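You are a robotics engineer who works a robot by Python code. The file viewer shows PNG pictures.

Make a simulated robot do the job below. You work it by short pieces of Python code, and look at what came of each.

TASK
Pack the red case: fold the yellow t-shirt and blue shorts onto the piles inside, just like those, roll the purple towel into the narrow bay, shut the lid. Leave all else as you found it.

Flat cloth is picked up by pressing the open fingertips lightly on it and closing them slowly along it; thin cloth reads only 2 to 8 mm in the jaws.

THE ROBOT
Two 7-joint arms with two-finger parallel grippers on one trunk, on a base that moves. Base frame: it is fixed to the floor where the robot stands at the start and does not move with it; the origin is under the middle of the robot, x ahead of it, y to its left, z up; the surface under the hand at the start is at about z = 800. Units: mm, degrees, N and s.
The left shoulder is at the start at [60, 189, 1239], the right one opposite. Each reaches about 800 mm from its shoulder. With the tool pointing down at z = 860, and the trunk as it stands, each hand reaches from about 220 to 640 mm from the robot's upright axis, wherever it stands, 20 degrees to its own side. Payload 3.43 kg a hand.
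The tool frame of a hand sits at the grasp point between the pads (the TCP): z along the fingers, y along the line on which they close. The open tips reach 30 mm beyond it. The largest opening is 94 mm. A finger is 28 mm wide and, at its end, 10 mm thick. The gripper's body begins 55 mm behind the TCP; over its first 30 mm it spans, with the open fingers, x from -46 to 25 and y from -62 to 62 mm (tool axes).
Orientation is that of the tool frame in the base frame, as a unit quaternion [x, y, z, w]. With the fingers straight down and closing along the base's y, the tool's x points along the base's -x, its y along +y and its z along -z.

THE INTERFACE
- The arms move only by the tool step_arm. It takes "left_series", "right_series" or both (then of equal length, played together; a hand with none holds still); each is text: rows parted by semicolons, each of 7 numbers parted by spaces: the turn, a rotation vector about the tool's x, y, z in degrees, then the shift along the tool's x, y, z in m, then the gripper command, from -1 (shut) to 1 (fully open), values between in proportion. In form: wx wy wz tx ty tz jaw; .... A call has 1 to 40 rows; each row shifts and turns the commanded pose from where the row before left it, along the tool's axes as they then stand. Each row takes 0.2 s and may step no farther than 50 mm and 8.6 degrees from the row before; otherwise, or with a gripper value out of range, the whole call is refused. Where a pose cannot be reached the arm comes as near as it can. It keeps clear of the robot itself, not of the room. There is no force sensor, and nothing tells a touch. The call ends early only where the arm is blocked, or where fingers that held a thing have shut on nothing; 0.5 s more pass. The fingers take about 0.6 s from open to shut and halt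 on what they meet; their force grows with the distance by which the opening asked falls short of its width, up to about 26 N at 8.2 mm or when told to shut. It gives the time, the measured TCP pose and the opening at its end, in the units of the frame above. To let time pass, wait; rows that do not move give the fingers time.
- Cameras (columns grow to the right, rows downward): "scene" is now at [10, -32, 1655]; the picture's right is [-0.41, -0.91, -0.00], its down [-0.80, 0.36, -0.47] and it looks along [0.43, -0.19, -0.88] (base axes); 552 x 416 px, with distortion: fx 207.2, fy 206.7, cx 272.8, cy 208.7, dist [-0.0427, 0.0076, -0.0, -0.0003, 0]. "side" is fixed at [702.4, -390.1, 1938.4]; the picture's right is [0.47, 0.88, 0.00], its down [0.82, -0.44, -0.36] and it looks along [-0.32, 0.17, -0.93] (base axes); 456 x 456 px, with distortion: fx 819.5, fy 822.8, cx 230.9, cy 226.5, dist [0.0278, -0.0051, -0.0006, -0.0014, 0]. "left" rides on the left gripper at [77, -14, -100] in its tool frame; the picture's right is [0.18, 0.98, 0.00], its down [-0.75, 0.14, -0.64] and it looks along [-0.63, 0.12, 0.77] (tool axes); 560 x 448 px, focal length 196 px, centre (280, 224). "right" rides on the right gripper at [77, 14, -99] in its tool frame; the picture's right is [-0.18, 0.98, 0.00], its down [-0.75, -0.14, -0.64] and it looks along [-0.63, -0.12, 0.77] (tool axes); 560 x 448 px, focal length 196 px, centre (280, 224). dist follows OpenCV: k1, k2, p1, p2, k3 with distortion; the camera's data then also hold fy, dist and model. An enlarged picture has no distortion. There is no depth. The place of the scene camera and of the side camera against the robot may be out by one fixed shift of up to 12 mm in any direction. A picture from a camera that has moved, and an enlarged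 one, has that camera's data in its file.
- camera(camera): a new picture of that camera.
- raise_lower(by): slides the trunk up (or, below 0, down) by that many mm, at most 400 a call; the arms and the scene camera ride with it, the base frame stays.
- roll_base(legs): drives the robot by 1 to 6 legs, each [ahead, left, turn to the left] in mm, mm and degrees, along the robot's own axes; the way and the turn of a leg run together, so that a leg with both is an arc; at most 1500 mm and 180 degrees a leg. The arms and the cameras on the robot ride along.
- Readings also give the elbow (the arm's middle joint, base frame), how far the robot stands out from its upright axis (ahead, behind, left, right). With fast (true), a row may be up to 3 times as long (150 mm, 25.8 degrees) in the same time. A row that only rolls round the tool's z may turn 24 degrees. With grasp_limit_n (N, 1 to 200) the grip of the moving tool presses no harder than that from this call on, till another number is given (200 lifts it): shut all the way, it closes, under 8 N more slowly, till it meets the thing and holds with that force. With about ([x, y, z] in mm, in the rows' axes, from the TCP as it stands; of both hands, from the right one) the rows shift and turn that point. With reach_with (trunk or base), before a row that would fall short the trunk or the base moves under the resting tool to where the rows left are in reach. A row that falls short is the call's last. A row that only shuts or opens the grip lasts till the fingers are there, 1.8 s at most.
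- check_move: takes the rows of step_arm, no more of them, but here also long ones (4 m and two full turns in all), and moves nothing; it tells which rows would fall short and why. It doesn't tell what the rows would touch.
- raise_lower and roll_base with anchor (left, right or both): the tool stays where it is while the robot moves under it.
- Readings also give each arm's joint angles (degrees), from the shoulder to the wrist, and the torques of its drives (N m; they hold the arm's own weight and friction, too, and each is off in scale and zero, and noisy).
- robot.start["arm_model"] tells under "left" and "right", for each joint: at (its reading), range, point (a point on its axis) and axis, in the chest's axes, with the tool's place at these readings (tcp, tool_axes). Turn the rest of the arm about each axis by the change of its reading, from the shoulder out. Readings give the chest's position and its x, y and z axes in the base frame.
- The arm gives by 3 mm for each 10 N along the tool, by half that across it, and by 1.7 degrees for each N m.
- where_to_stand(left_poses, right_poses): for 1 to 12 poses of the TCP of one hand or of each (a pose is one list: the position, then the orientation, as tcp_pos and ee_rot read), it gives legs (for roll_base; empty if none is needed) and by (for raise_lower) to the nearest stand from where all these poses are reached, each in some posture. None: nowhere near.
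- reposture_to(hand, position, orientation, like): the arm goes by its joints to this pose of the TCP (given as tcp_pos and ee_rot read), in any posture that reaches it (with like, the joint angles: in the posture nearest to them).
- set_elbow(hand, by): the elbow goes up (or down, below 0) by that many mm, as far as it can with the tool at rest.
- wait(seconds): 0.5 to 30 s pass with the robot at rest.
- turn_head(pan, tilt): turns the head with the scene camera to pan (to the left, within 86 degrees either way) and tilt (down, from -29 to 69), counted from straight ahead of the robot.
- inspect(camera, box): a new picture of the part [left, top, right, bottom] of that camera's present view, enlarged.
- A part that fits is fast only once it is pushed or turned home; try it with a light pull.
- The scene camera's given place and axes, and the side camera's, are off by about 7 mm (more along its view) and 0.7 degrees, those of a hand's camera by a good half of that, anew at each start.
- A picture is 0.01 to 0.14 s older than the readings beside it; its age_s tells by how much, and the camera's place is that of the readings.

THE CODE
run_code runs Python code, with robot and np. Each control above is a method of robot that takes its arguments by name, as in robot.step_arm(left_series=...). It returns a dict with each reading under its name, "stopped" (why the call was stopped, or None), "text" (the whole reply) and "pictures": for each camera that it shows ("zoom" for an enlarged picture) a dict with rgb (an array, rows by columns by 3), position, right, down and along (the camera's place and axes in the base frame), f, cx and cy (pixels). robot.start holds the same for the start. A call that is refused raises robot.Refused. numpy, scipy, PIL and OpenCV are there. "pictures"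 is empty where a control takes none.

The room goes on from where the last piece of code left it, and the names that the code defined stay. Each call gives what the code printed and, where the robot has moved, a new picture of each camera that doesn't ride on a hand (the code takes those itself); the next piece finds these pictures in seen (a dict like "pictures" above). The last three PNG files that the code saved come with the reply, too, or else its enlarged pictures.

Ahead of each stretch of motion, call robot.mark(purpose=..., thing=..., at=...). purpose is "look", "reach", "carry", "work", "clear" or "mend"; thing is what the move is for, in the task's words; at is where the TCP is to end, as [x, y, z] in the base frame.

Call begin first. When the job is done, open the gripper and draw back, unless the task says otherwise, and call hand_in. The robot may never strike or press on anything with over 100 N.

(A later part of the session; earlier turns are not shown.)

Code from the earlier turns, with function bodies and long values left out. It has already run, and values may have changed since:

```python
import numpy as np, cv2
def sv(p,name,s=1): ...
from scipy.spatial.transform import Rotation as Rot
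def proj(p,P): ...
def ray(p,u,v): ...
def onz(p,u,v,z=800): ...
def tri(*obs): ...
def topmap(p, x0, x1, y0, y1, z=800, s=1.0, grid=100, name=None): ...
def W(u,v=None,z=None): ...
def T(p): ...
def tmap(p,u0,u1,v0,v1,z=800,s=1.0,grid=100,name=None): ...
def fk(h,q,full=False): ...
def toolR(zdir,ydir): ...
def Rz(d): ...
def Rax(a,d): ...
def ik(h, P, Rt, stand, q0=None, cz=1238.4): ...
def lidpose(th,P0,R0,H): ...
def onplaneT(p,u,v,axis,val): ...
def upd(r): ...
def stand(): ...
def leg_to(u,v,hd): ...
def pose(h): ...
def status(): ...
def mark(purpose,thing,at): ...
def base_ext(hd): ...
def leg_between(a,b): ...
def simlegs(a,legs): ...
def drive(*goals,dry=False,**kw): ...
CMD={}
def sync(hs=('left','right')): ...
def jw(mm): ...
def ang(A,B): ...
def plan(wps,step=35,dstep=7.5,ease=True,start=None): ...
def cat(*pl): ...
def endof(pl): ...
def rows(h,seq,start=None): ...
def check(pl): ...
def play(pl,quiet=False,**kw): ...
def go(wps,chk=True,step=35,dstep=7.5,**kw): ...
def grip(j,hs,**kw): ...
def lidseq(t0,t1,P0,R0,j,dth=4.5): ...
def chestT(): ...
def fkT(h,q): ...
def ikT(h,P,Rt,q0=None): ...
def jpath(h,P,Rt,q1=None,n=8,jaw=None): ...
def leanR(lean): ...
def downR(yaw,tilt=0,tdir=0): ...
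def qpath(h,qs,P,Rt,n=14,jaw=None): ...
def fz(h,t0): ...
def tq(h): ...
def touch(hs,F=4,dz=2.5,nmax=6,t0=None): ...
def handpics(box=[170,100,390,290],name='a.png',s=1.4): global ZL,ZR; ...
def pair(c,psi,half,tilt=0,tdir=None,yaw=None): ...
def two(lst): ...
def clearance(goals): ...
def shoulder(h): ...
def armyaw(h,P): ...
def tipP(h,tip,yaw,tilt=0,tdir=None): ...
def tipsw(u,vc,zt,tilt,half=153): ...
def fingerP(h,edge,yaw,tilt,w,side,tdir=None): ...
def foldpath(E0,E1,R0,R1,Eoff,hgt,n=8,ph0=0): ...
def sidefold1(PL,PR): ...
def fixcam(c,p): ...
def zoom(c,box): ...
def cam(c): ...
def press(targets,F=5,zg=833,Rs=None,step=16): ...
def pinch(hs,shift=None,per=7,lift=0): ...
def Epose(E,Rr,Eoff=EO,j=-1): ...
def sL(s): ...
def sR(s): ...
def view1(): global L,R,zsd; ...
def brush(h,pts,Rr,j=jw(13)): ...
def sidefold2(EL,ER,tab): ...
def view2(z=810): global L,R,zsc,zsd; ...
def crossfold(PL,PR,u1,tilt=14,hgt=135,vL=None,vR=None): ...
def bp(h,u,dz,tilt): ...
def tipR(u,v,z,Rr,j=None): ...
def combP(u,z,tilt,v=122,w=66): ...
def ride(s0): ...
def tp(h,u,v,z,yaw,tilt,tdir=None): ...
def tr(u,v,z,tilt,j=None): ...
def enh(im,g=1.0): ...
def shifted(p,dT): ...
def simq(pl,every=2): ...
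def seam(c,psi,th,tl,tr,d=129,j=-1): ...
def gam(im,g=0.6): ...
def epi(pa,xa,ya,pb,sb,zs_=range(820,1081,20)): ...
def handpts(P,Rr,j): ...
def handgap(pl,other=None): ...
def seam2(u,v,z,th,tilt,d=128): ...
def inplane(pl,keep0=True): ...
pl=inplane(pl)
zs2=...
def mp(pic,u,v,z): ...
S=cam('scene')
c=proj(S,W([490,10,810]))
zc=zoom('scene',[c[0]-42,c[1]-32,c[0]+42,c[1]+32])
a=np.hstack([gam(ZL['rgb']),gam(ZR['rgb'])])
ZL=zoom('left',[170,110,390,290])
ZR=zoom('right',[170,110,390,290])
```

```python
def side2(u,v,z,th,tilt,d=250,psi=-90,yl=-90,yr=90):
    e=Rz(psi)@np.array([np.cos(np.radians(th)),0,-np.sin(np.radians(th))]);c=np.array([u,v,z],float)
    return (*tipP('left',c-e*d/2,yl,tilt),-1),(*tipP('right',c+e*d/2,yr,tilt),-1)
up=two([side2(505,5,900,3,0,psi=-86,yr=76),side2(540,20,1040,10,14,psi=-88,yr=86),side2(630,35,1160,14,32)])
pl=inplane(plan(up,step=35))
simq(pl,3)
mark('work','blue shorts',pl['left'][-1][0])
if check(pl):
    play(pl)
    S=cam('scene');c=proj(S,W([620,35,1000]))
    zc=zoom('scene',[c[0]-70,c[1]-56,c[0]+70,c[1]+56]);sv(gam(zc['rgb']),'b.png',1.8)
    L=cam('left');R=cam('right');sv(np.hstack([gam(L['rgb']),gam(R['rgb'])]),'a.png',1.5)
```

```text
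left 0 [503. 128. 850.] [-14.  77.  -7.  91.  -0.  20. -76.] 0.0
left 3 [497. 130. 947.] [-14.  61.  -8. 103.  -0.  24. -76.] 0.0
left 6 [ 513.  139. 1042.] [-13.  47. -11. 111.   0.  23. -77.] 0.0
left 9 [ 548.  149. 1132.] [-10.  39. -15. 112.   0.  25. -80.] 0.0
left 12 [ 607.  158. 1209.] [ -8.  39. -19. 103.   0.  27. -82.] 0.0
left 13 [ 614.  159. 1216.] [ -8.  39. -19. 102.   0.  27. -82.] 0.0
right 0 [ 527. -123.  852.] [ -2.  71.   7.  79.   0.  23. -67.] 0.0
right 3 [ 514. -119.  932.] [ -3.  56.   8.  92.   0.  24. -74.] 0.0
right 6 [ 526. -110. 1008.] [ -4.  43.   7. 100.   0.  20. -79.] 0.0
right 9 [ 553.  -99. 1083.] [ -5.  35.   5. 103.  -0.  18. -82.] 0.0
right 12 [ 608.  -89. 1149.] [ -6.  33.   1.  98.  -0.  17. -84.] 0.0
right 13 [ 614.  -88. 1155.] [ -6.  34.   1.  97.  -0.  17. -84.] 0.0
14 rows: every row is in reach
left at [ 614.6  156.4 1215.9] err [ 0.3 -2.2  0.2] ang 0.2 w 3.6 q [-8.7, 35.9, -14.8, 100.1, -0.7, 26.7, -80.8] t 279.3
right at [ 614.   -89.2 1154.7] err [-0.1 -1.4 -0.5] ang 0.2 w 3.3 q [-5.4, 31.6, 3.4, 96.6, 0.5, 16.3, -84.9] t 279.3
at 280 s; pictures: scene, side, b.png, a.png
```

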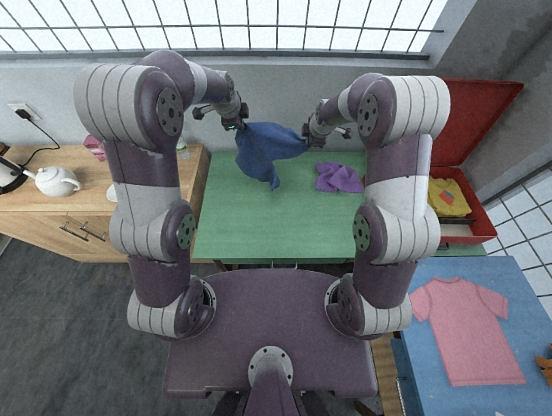

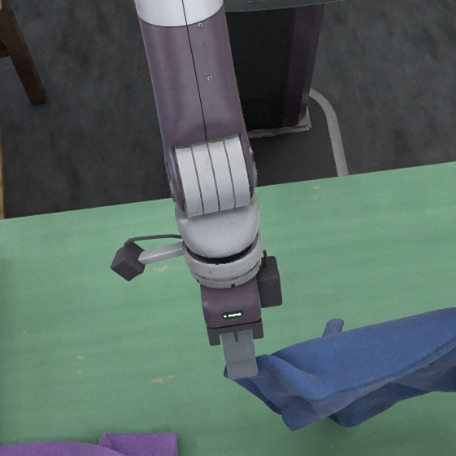

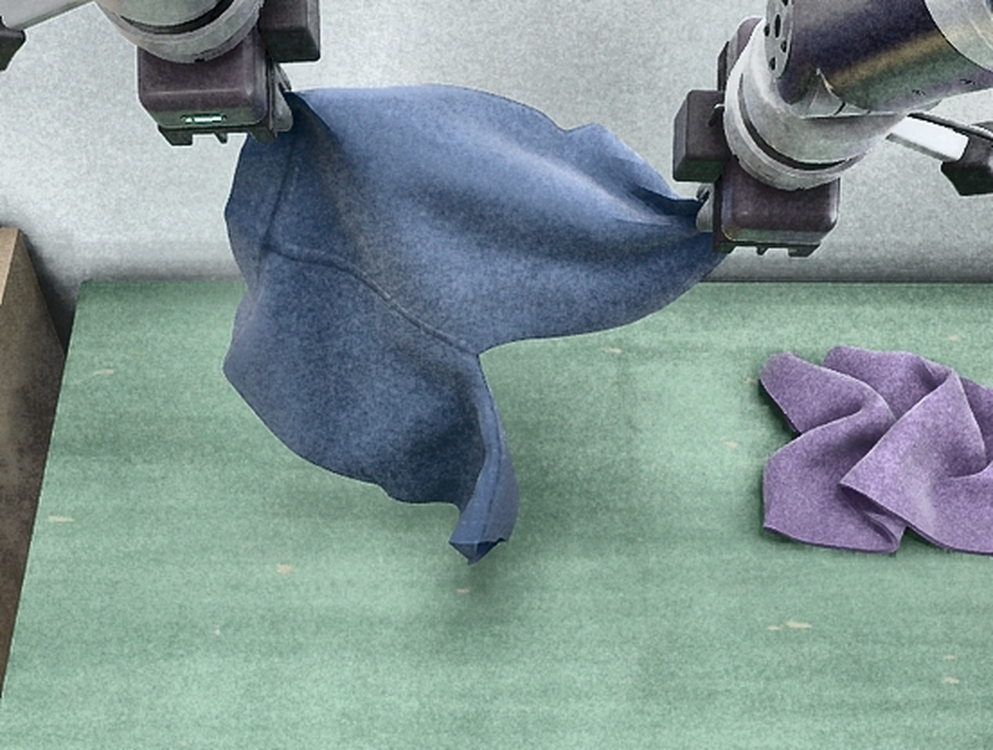

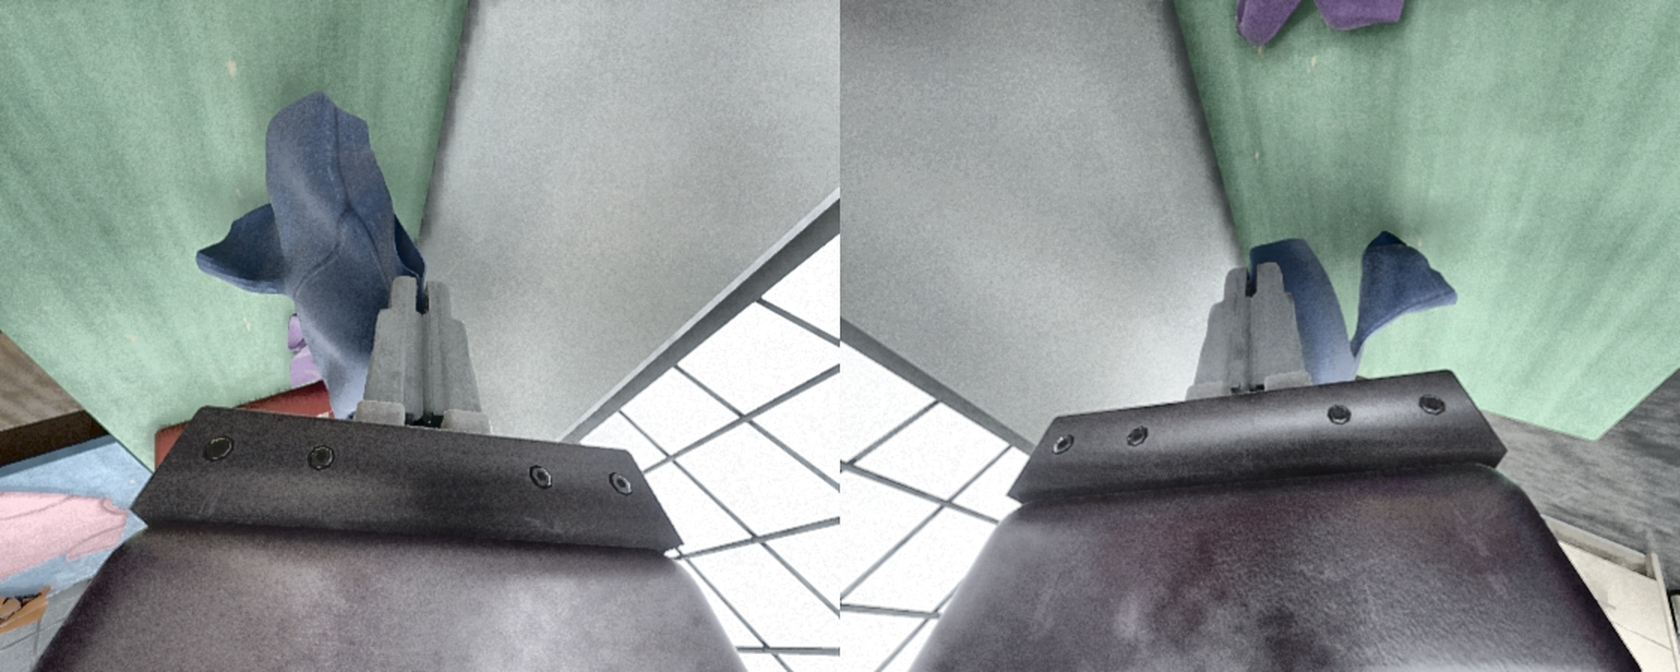

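```python
zc2=shifted(zc,[8,-12,0])
for n,obs in [('inner hem',[(L,197/1.5,258/1.5),(R,(1457-840)/1.5,298/1.5),(zc2,450/1.8,542/1.8)]),('outer hem',[(R,(1385-840)/1.5,232/1.5),(L,272/1.5,205/1.5)]),('crotch',[(zc2,478/1.8,353/1.8),(L,293/1.5,297/1.5)]),('junction',[(zc2,267/1.8,250/1.8),(L,346/1.5,211/1.5)]),('waist corner',[(zc2,224/1.8,370/1.8),(L,325/1.5,95/1.5)])]:
    X,e=tri(*obs);print(n,T(X),e)
ZL=zoom('left',[110,40,330,290]);ZR=zoom('right',[250,120,440,280]);sv(gam(ZL['rgb']),'a.png',1.8);sv(gam(ZR['rgb']),'b.png',1.8)
zs=zoom('side',[210,270,456,456]);sv(gam(zs['rgb']),'c.png',2)
```

```text
inner hem [535.4  46.8 944.2] [10.4, 10.8, 11.7]
outer hem [634.5  38.7 807.6] [8.2, 8.2]
crotch [ 603.2   43.  1042. ] [8.8, 8.8]
junction [ 627.4  159.6 1104.2] [5.0, 5.0]
waist corner [650.6 203.7 984.7] [1.4, 1.4]
at 284 s; pictures: a.png, b.png, c.png
```

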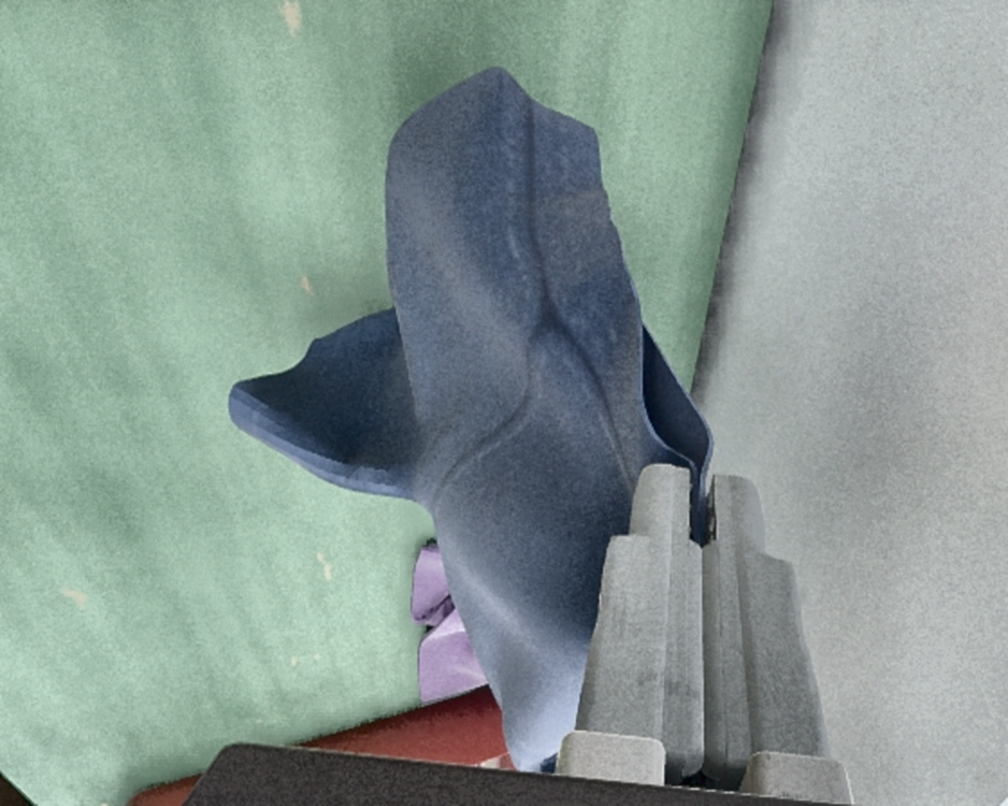

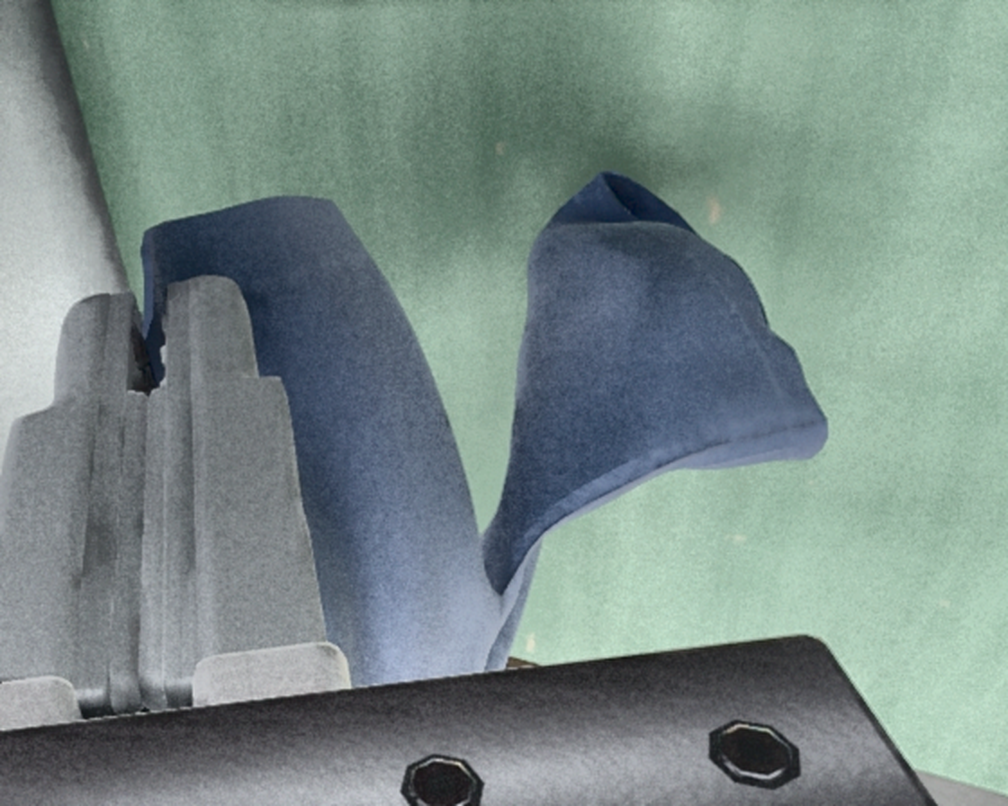

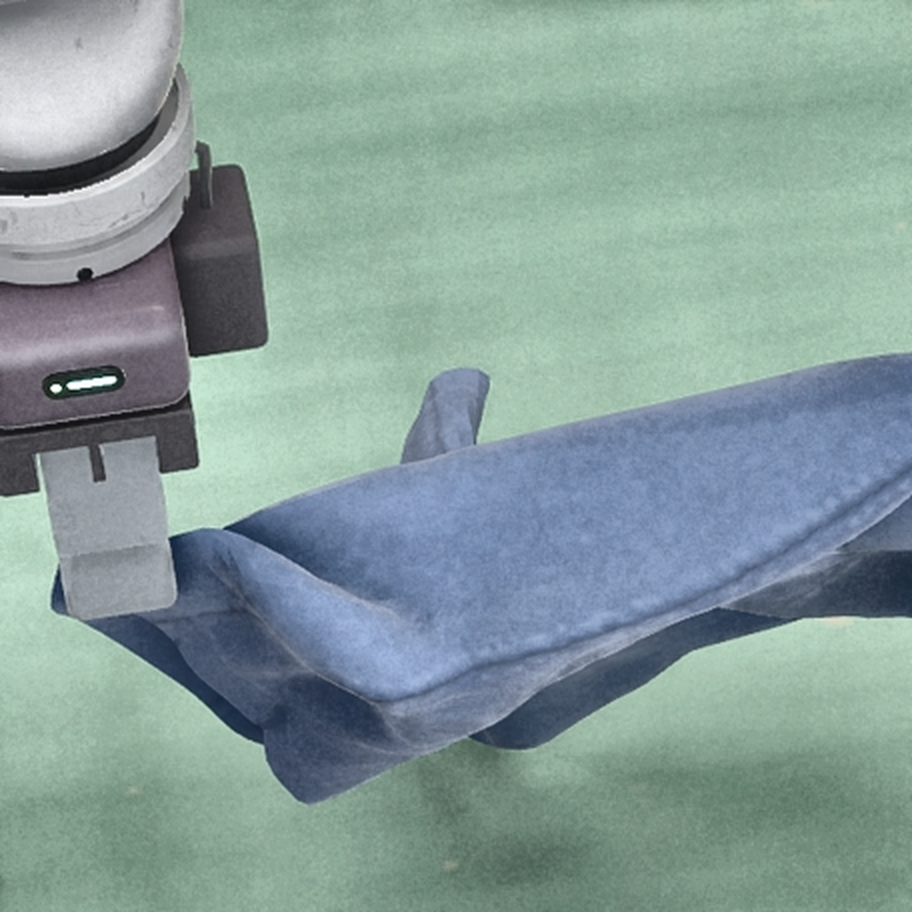

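```python
ld=two([side2(655,-75,1135,14,32),side2(655,-45,1085,13,32),side2(640,15,1025,10,32),side2(595,55,970,6,32),side2(520,62,910,3,32),side2(430,60,868,0,34)])
pl=inplane(plan(ld,step=30))
mark('work','blue shorts',pl['left'][-1][0])
if check(pl):
    play(pl)
    S=cam('scene');c=proj(S,W([540,50,810]))
    zc=zoom('scene',[c[0]-55,c[1]-44,c[0]+55,c[1]+44]);sv(gam(zc['rgb']),'b.png',1.8)
    zs=zoom('side',[180,190,456,456]);zs2=shifted(zs,[-5,3,0]);sv(gam(tmap(zs2,370,720,-160,220,808,2.6,50)),'a.png')
```

```text
20 rows: every row is in reach
left at [414.8 186.2 892.6] err [ 1.4 -1.3 -0.3] ang 0.2 w 3.6 q [-8.9, 54.0, 24.5, 122.7, 0.3, -55.2, -81.4] t 288.9
right at [413.6 -69.2 892.6] err [ 0.  -0.8 -0.3] ang 0.3 w 3.3 q [-11.7, 47.8, 34.3, 116.2, -0.4, -52.4, -78.2] t 288.9
at 289 s; pictures: scene, side, b.png, a.png
```

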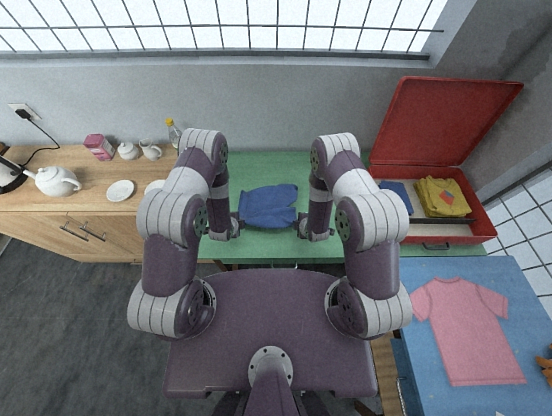

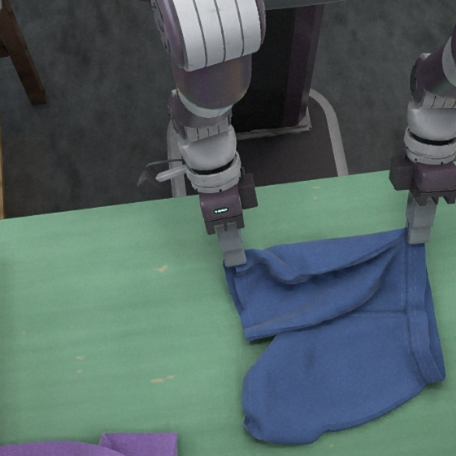

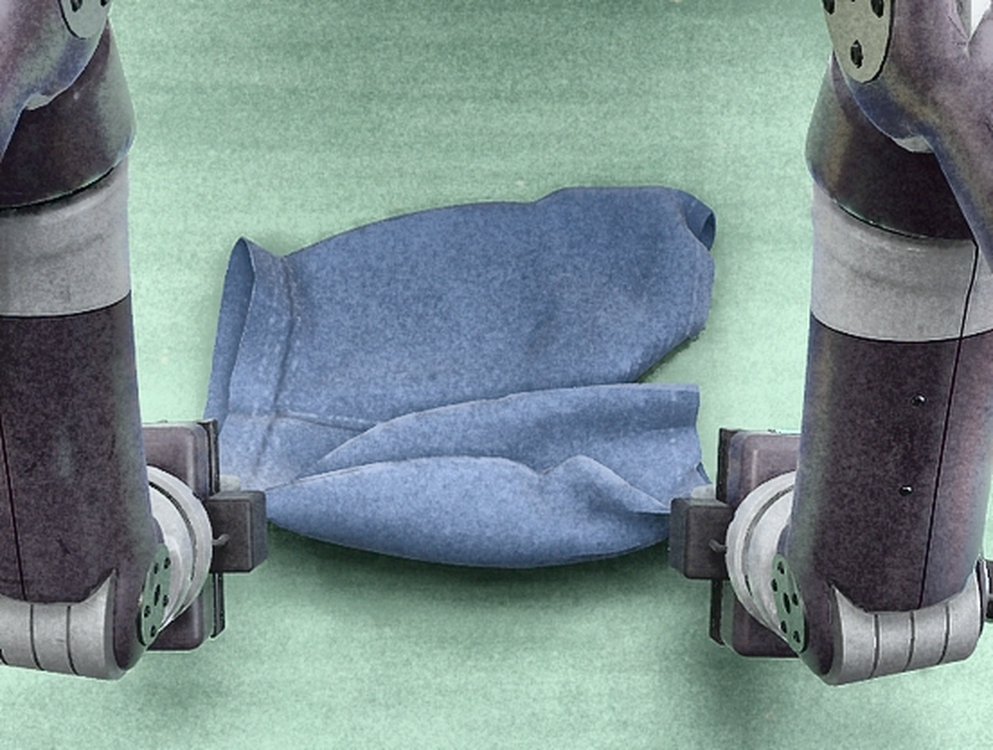

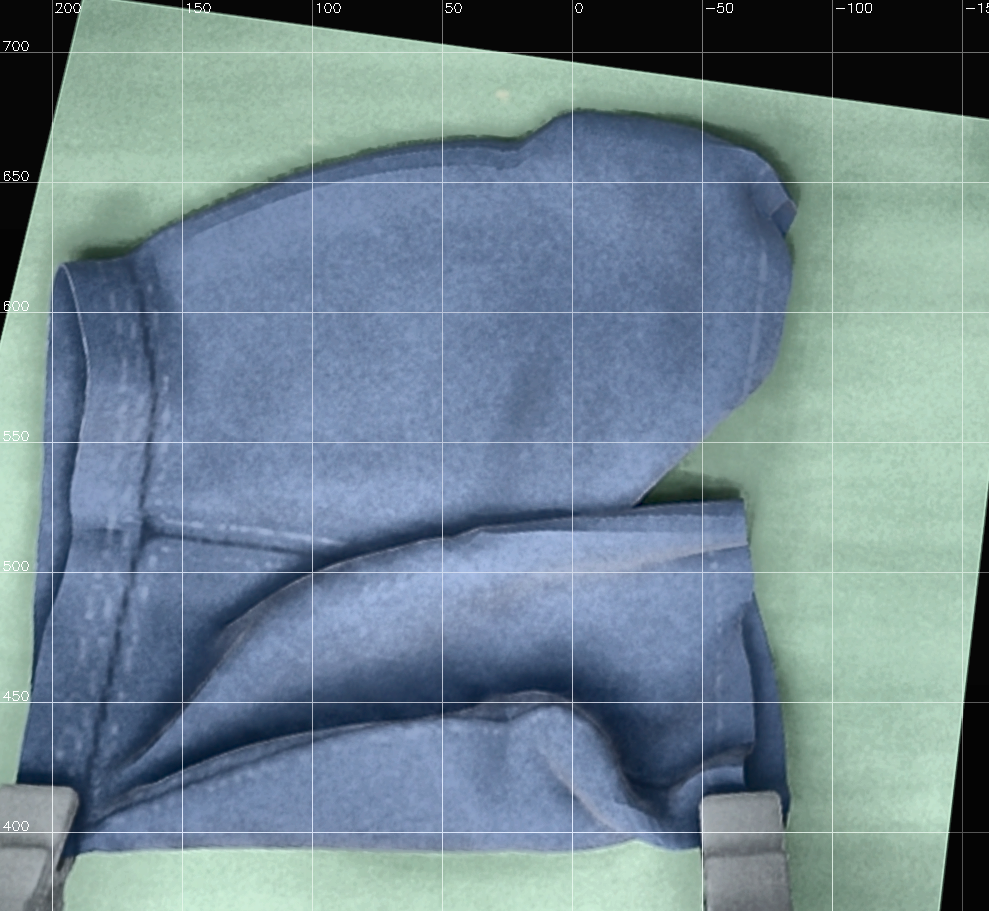

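```python
pl=inplane(plan({'left':[(*tp('left',412,188,838,-90,36),-1),(*tp('left',403,190,820,-90,36),-1)],'right':[(*tp('right',385,-62,845,90,36),-1),(*tp('right',358,-54,820,90,36),-1)]},step=25))
mark('work','blue shorts',pl['right'][-1][0])
if check(pl):
    play(pl)
    S=cam('scene');c=proj(S,W([520,50,810]))
    zc=zoom('scene',[c[0]-55,c[1]-44,c[0]+55,c[1]+44]);sv(gam(zc['rgb']),'b.png',1.8)
    zs=zoom('side',[180,180,456,456]);zs2=shifted(zs,[-5,3,0]);sv(gam(tmap(zs2,320,700,-160,220,808,2.6,50)),'a.png')
```

```text
5 rows: every row is in reach
left at [386.5 191.6 844.3] err [ 0.9 -1.   0. ] ang 0.1 w 3.6 q [-8.4, 63.8, 30.3, 116.5, -0.2, -66.8, -81.4] t 290.6
right at [340.7 -60.7 844.3] err [-0.4 -1.7  0. ] ang 0.2 w 3.3 q [-16.6, 58.0, 45.2, 112.1, -0.3, -71.6, -73.3] t 290.6
at 291 s; pictures: scene, side, b.png, a.png
```

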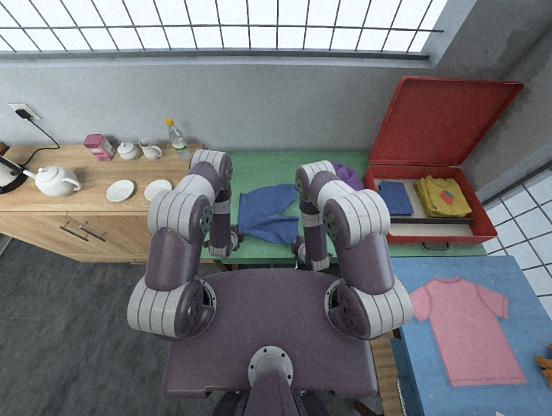

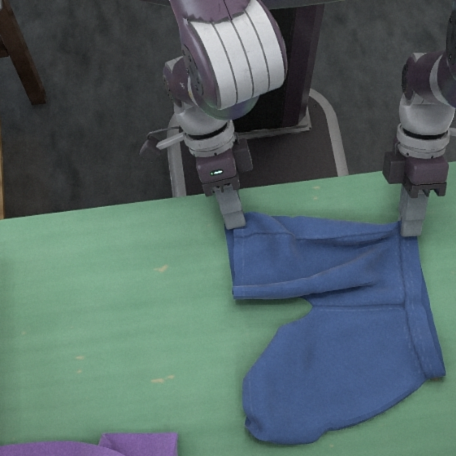

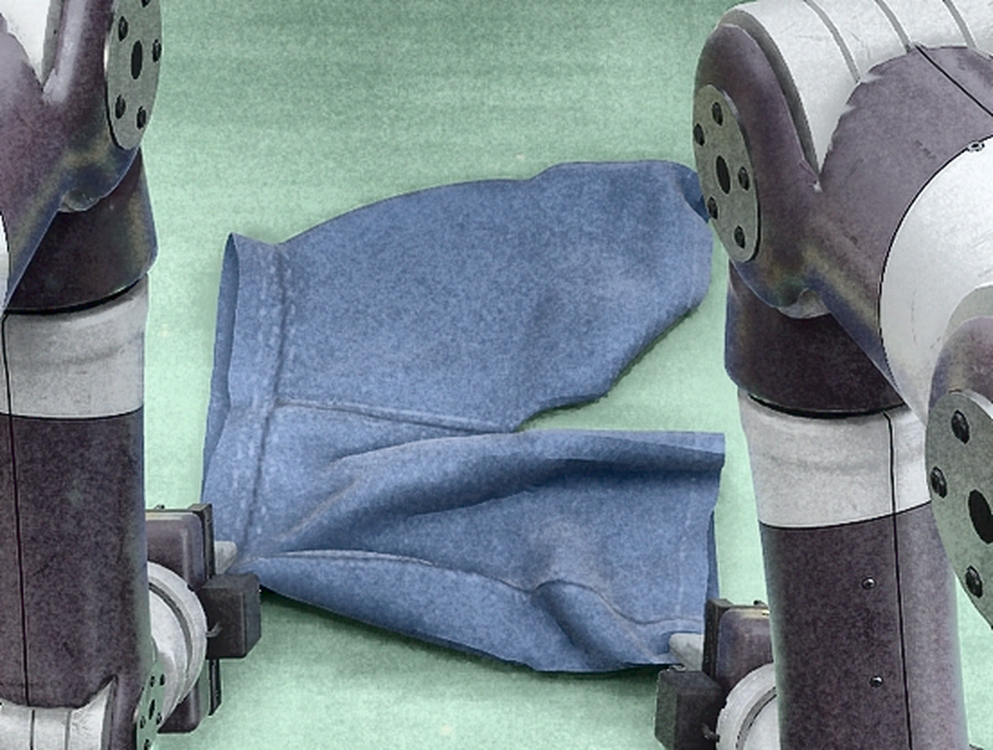

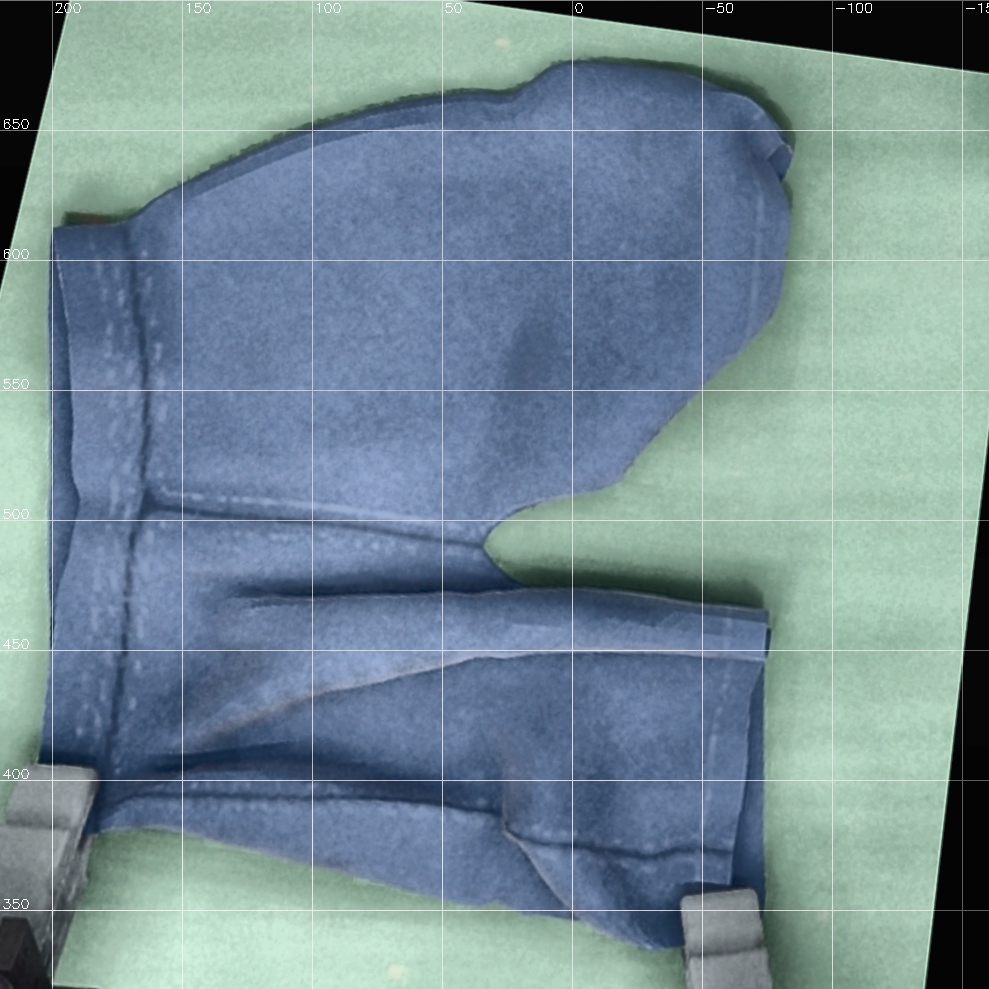

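```python
def opening(h,ws):
    return {h:[(CMD[h][0],CMD[h][1],jw(w)) for w in ws]}
p0={'right':[(CMD['right'][0]+[0,0,2],CMD['right'][1],jw(18)),(CMD['right'][0]+[-4,-1,8],CMD['right'][1],jw(30))]}
p1=inplane(plan({'right':[(*tp('right',350,-62,865,85,34),jw(40)),(*tp('right',500,-75,900,45,16),jw(44)),(*tp('right',610,-70,850,0,8),jw(44))]},step=35,dstep=8,start=endof(p0)))
pl=cat(p0,p1)
mark('reach','blue shorts',pl['right'][-1][0])
if check(pl):
    play(pl)
    ZR=zoom('right',[150,60,410,290]);sv(gam(ZR['rgb']),'a.png',1.7)
    S=cam('scene');c=proj(S,W([520,50,810]))
    zc=zoom('scene',[c[0]-55,c[1]-44,c[0]+55,c[1]+44]);sv(gam(zc['rgb']),'b.png',1.8)
    sv(gam(tmap(ZR,500,720,-140,60,808,4,50)),'c.png')
```

```text
16 rows: every row is in reach
right at [606.2 -71.5 879.2] err [ 0.3 -0.9 -0.5] ang 0.2 w 43.6 q [-7.4, 74.3, 2.8, 66.7, -0.1, 28.1, 7.3] t 294.3
at 294 s; pictures: scene, side, a.png, b.png, c.png
```

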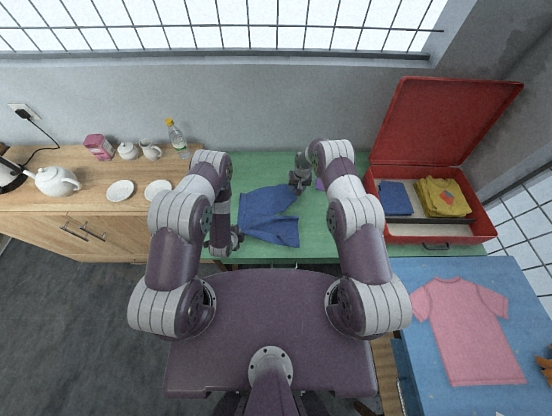

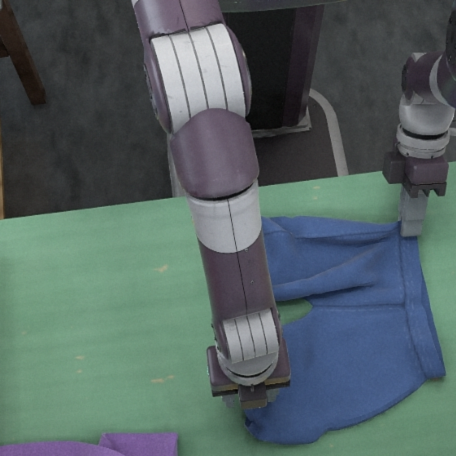

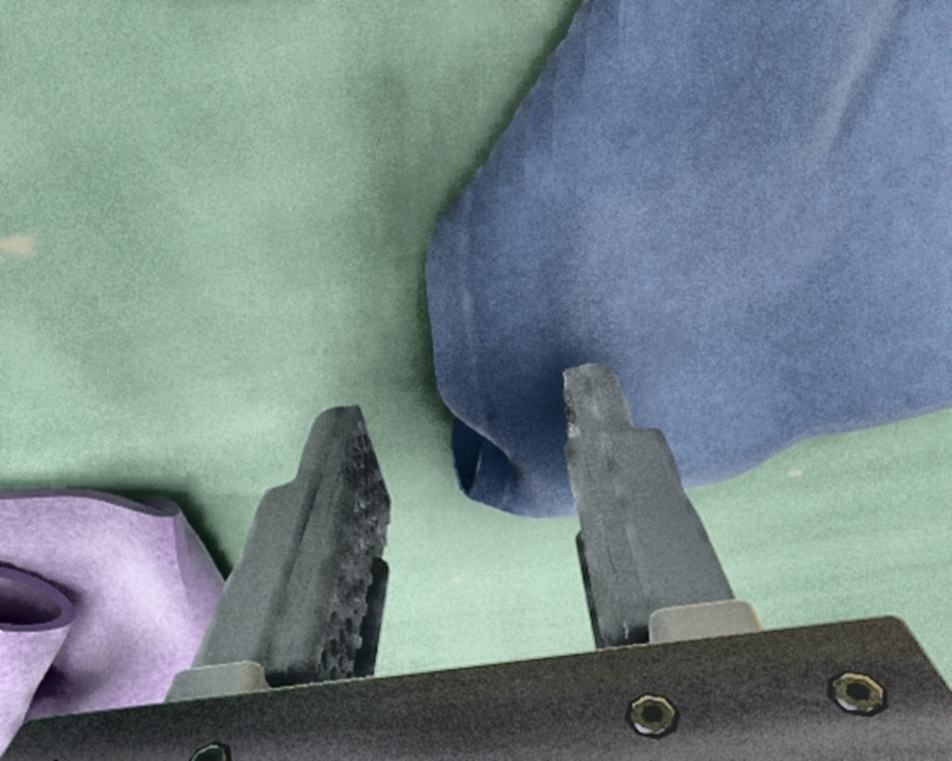

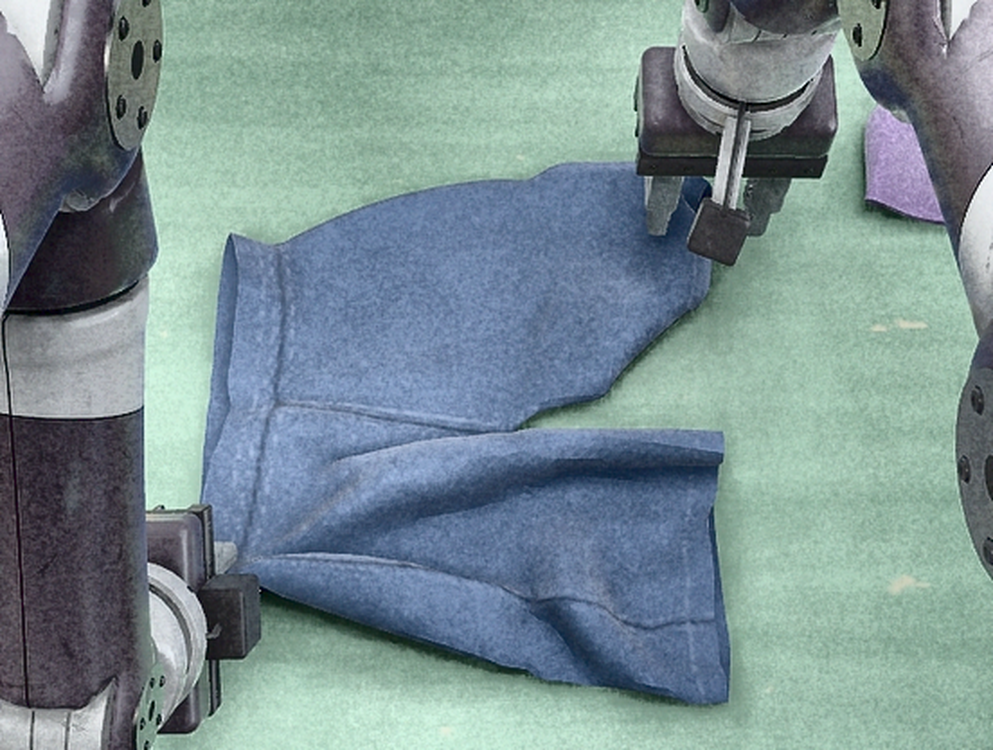

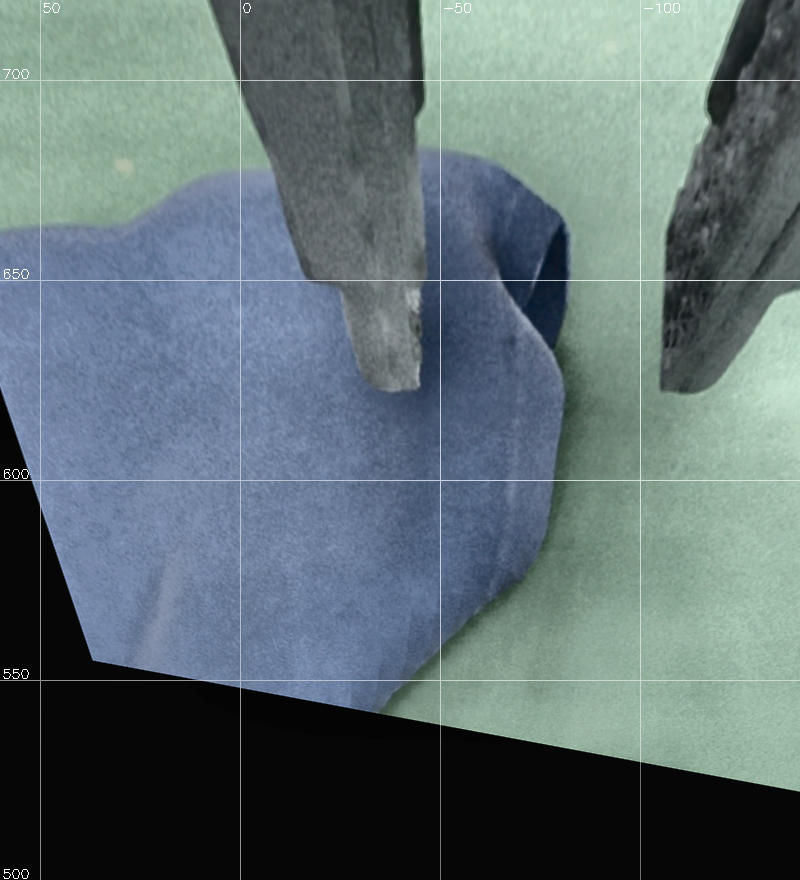

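```python
mark('reach','blue shorts',[606,-64,836])
P,Rr=tp('right',611,-64,806,0,8)
go({'right':[(P,Rr,jw(44))]},step=20)
pinch(['right'],per=11)
mark('work','blue shorts',[600,-25,945])
pl=inplane(plan({'right':[(*tp('right',608,-55,860,0,10),-1),(*tp('right',598,-20,915,0,12),-1)]},step=25))
play(pl)
ZR=zoom('right',[100,20,460,300]);sv(gam(ZR['rgb']),'a.png',1.7)
S=cam('scene');c=proj(S,W([520,50,810]))
zc=zoom('scene',[c[0]-55,c[1]-44,c[0]+55,c[1]+44]);sv(gam(zc['rgb']),'b.png',1.8)
```

```text
4 rows: every row is in reach
right at [607.1 -65.2 837.1] err [ 0.2 -0.6  1.4] ang 0.4 w 43.6 q [-8.1, 82.0, 2.4, 59.7, -0.1, 27.7, 7.8] t 295.4
right at [607.8 -64.3 837.2] err [1.  0.3 1.5] ang 0.4 w 6.3 q [-8.0, 81.9, 2.5, 59.8, 0.8, 27.5, 7.3] t 306.6
right at [591.7 -22.7 944.6] err [-0.2 -1.3  0.3] ang 0.2 w 4.0 q [-12.9, 60.7, 6.0, 77.7, 0.2, 23.7, 12.8] t 308.4
at 308 s; pictures: scene, side, a.png, b.png
```

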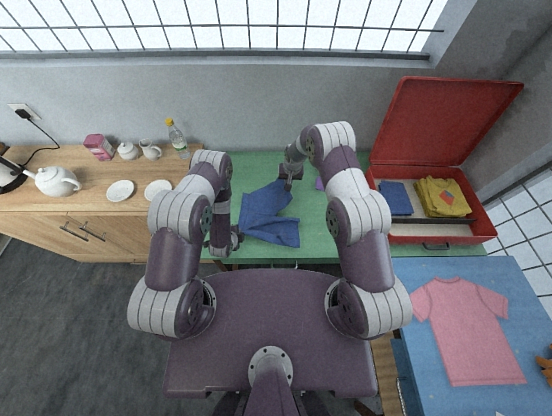

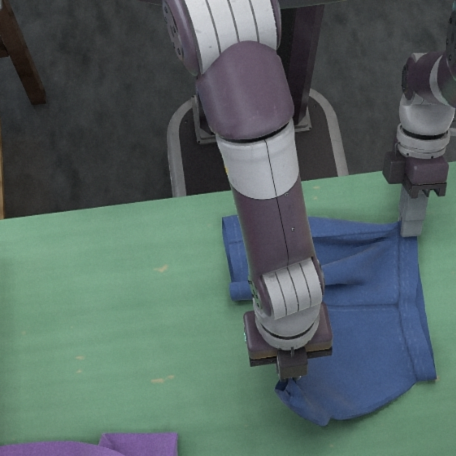

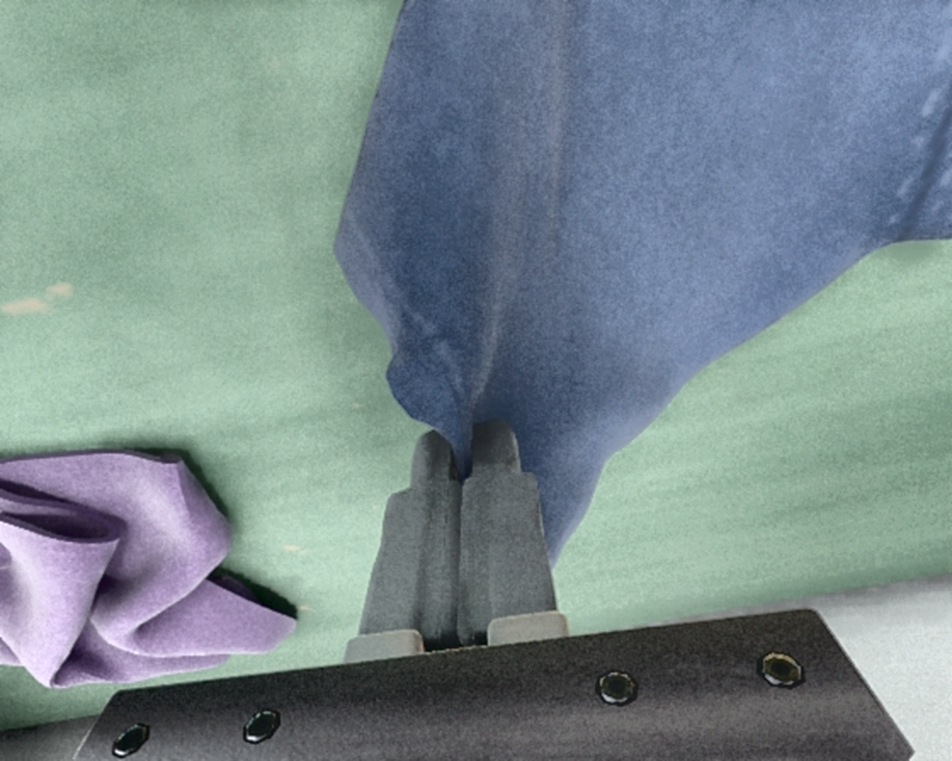

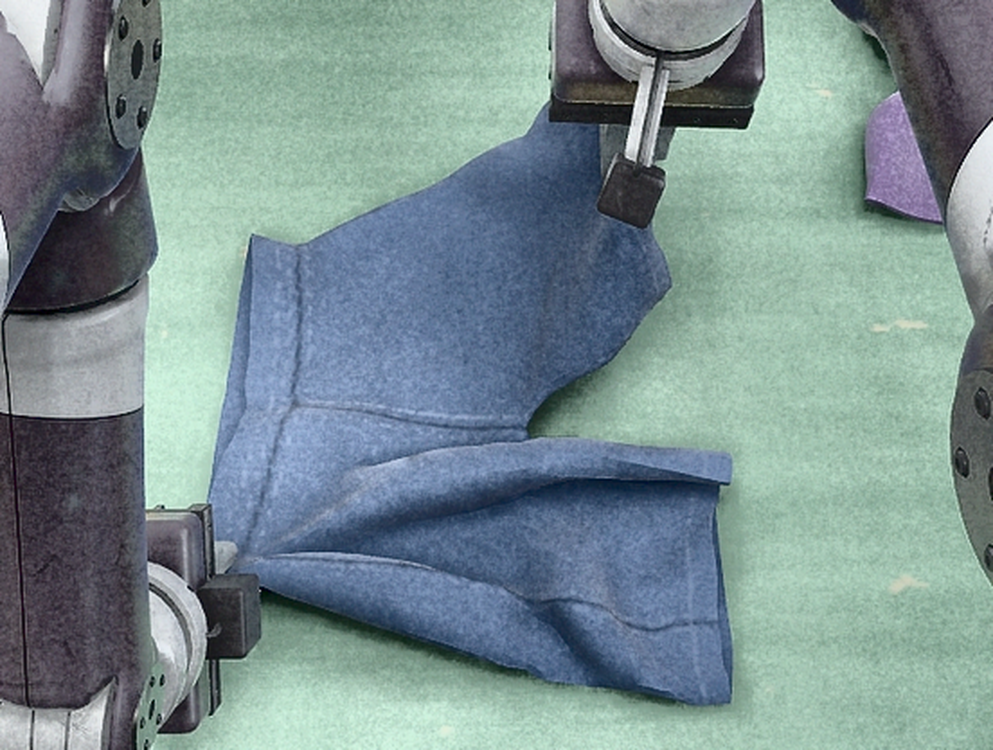

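```python
zc2=shifted(zc,[8,-12,0])
X,e=tri((ZR,335/1.7,245/1.7),(zc2,668/1.8,287/1.8));print(T(X),e)
R=cam('right');sv(gam(R['rgb']),'a.png',1.8)
c=proj(S,W([560,-20,860]));z2=zoom('scene',[c[0]-22,c[1]-18,c[0]+22,c[1]+18]);sv(gam(z2['rgb']),'b.png',1.6)
zs=zoom('side',[240,330,370,440]);sv(gam(zs['rgb']),'c.png',2)
```

```text
[549.2 -48.6 871. ] [2.9, 2.9]
at 308 s; pictures: a.png, b.png, c.png
```

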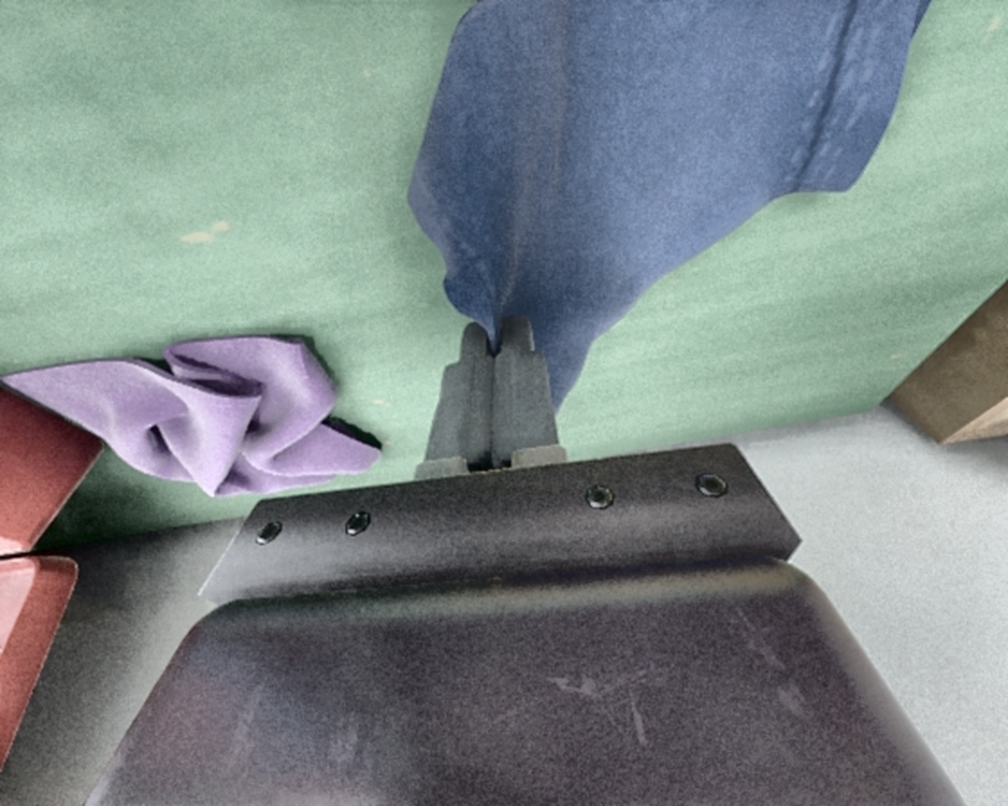

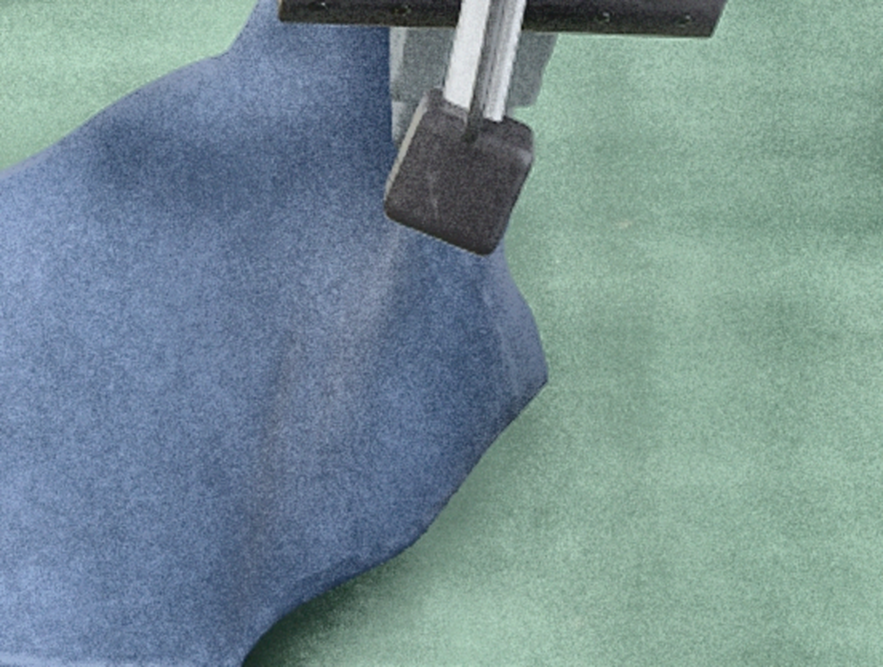

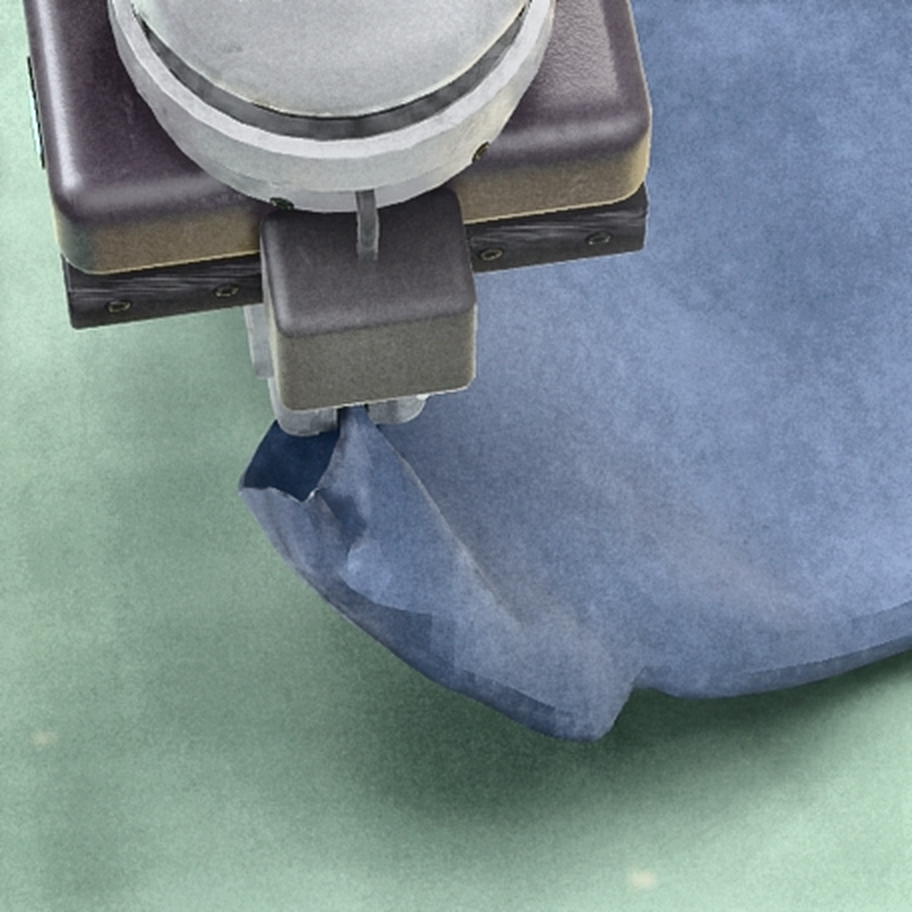

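```python
mark('work','blue shorts',[570,15,985])
pl=inplane(plan({'right':[(*tp('right',578,22,958,0,12),-1)]},step=25))
play(pl)
R=cam('right');sv(gam(R['rgb']),'a.png',1.8)
S=cam('scene');c=proj(S,W([540,30,850]))
zc=zoom('scene',[c[0]-45,c[1]-36,c[0]+45,c[1]+36]);sv(gam(zc['rgb']),'b.png',1.8)
zs=zoom('side',[220,280,390,456]);sv(gam(zs['rgb']),'c.png',2)
```

```text
right at [571.4  19.3 986.6] err [-0.7 -0.8 -0.7] ang 0.4 w 4.0 q [-17.9, 53.4, 6.2, 83.1, 0.0, 24.9, 17.6] t 309.5
at 310 s; pictures: scene, side, a.png, b.png, c.png
```

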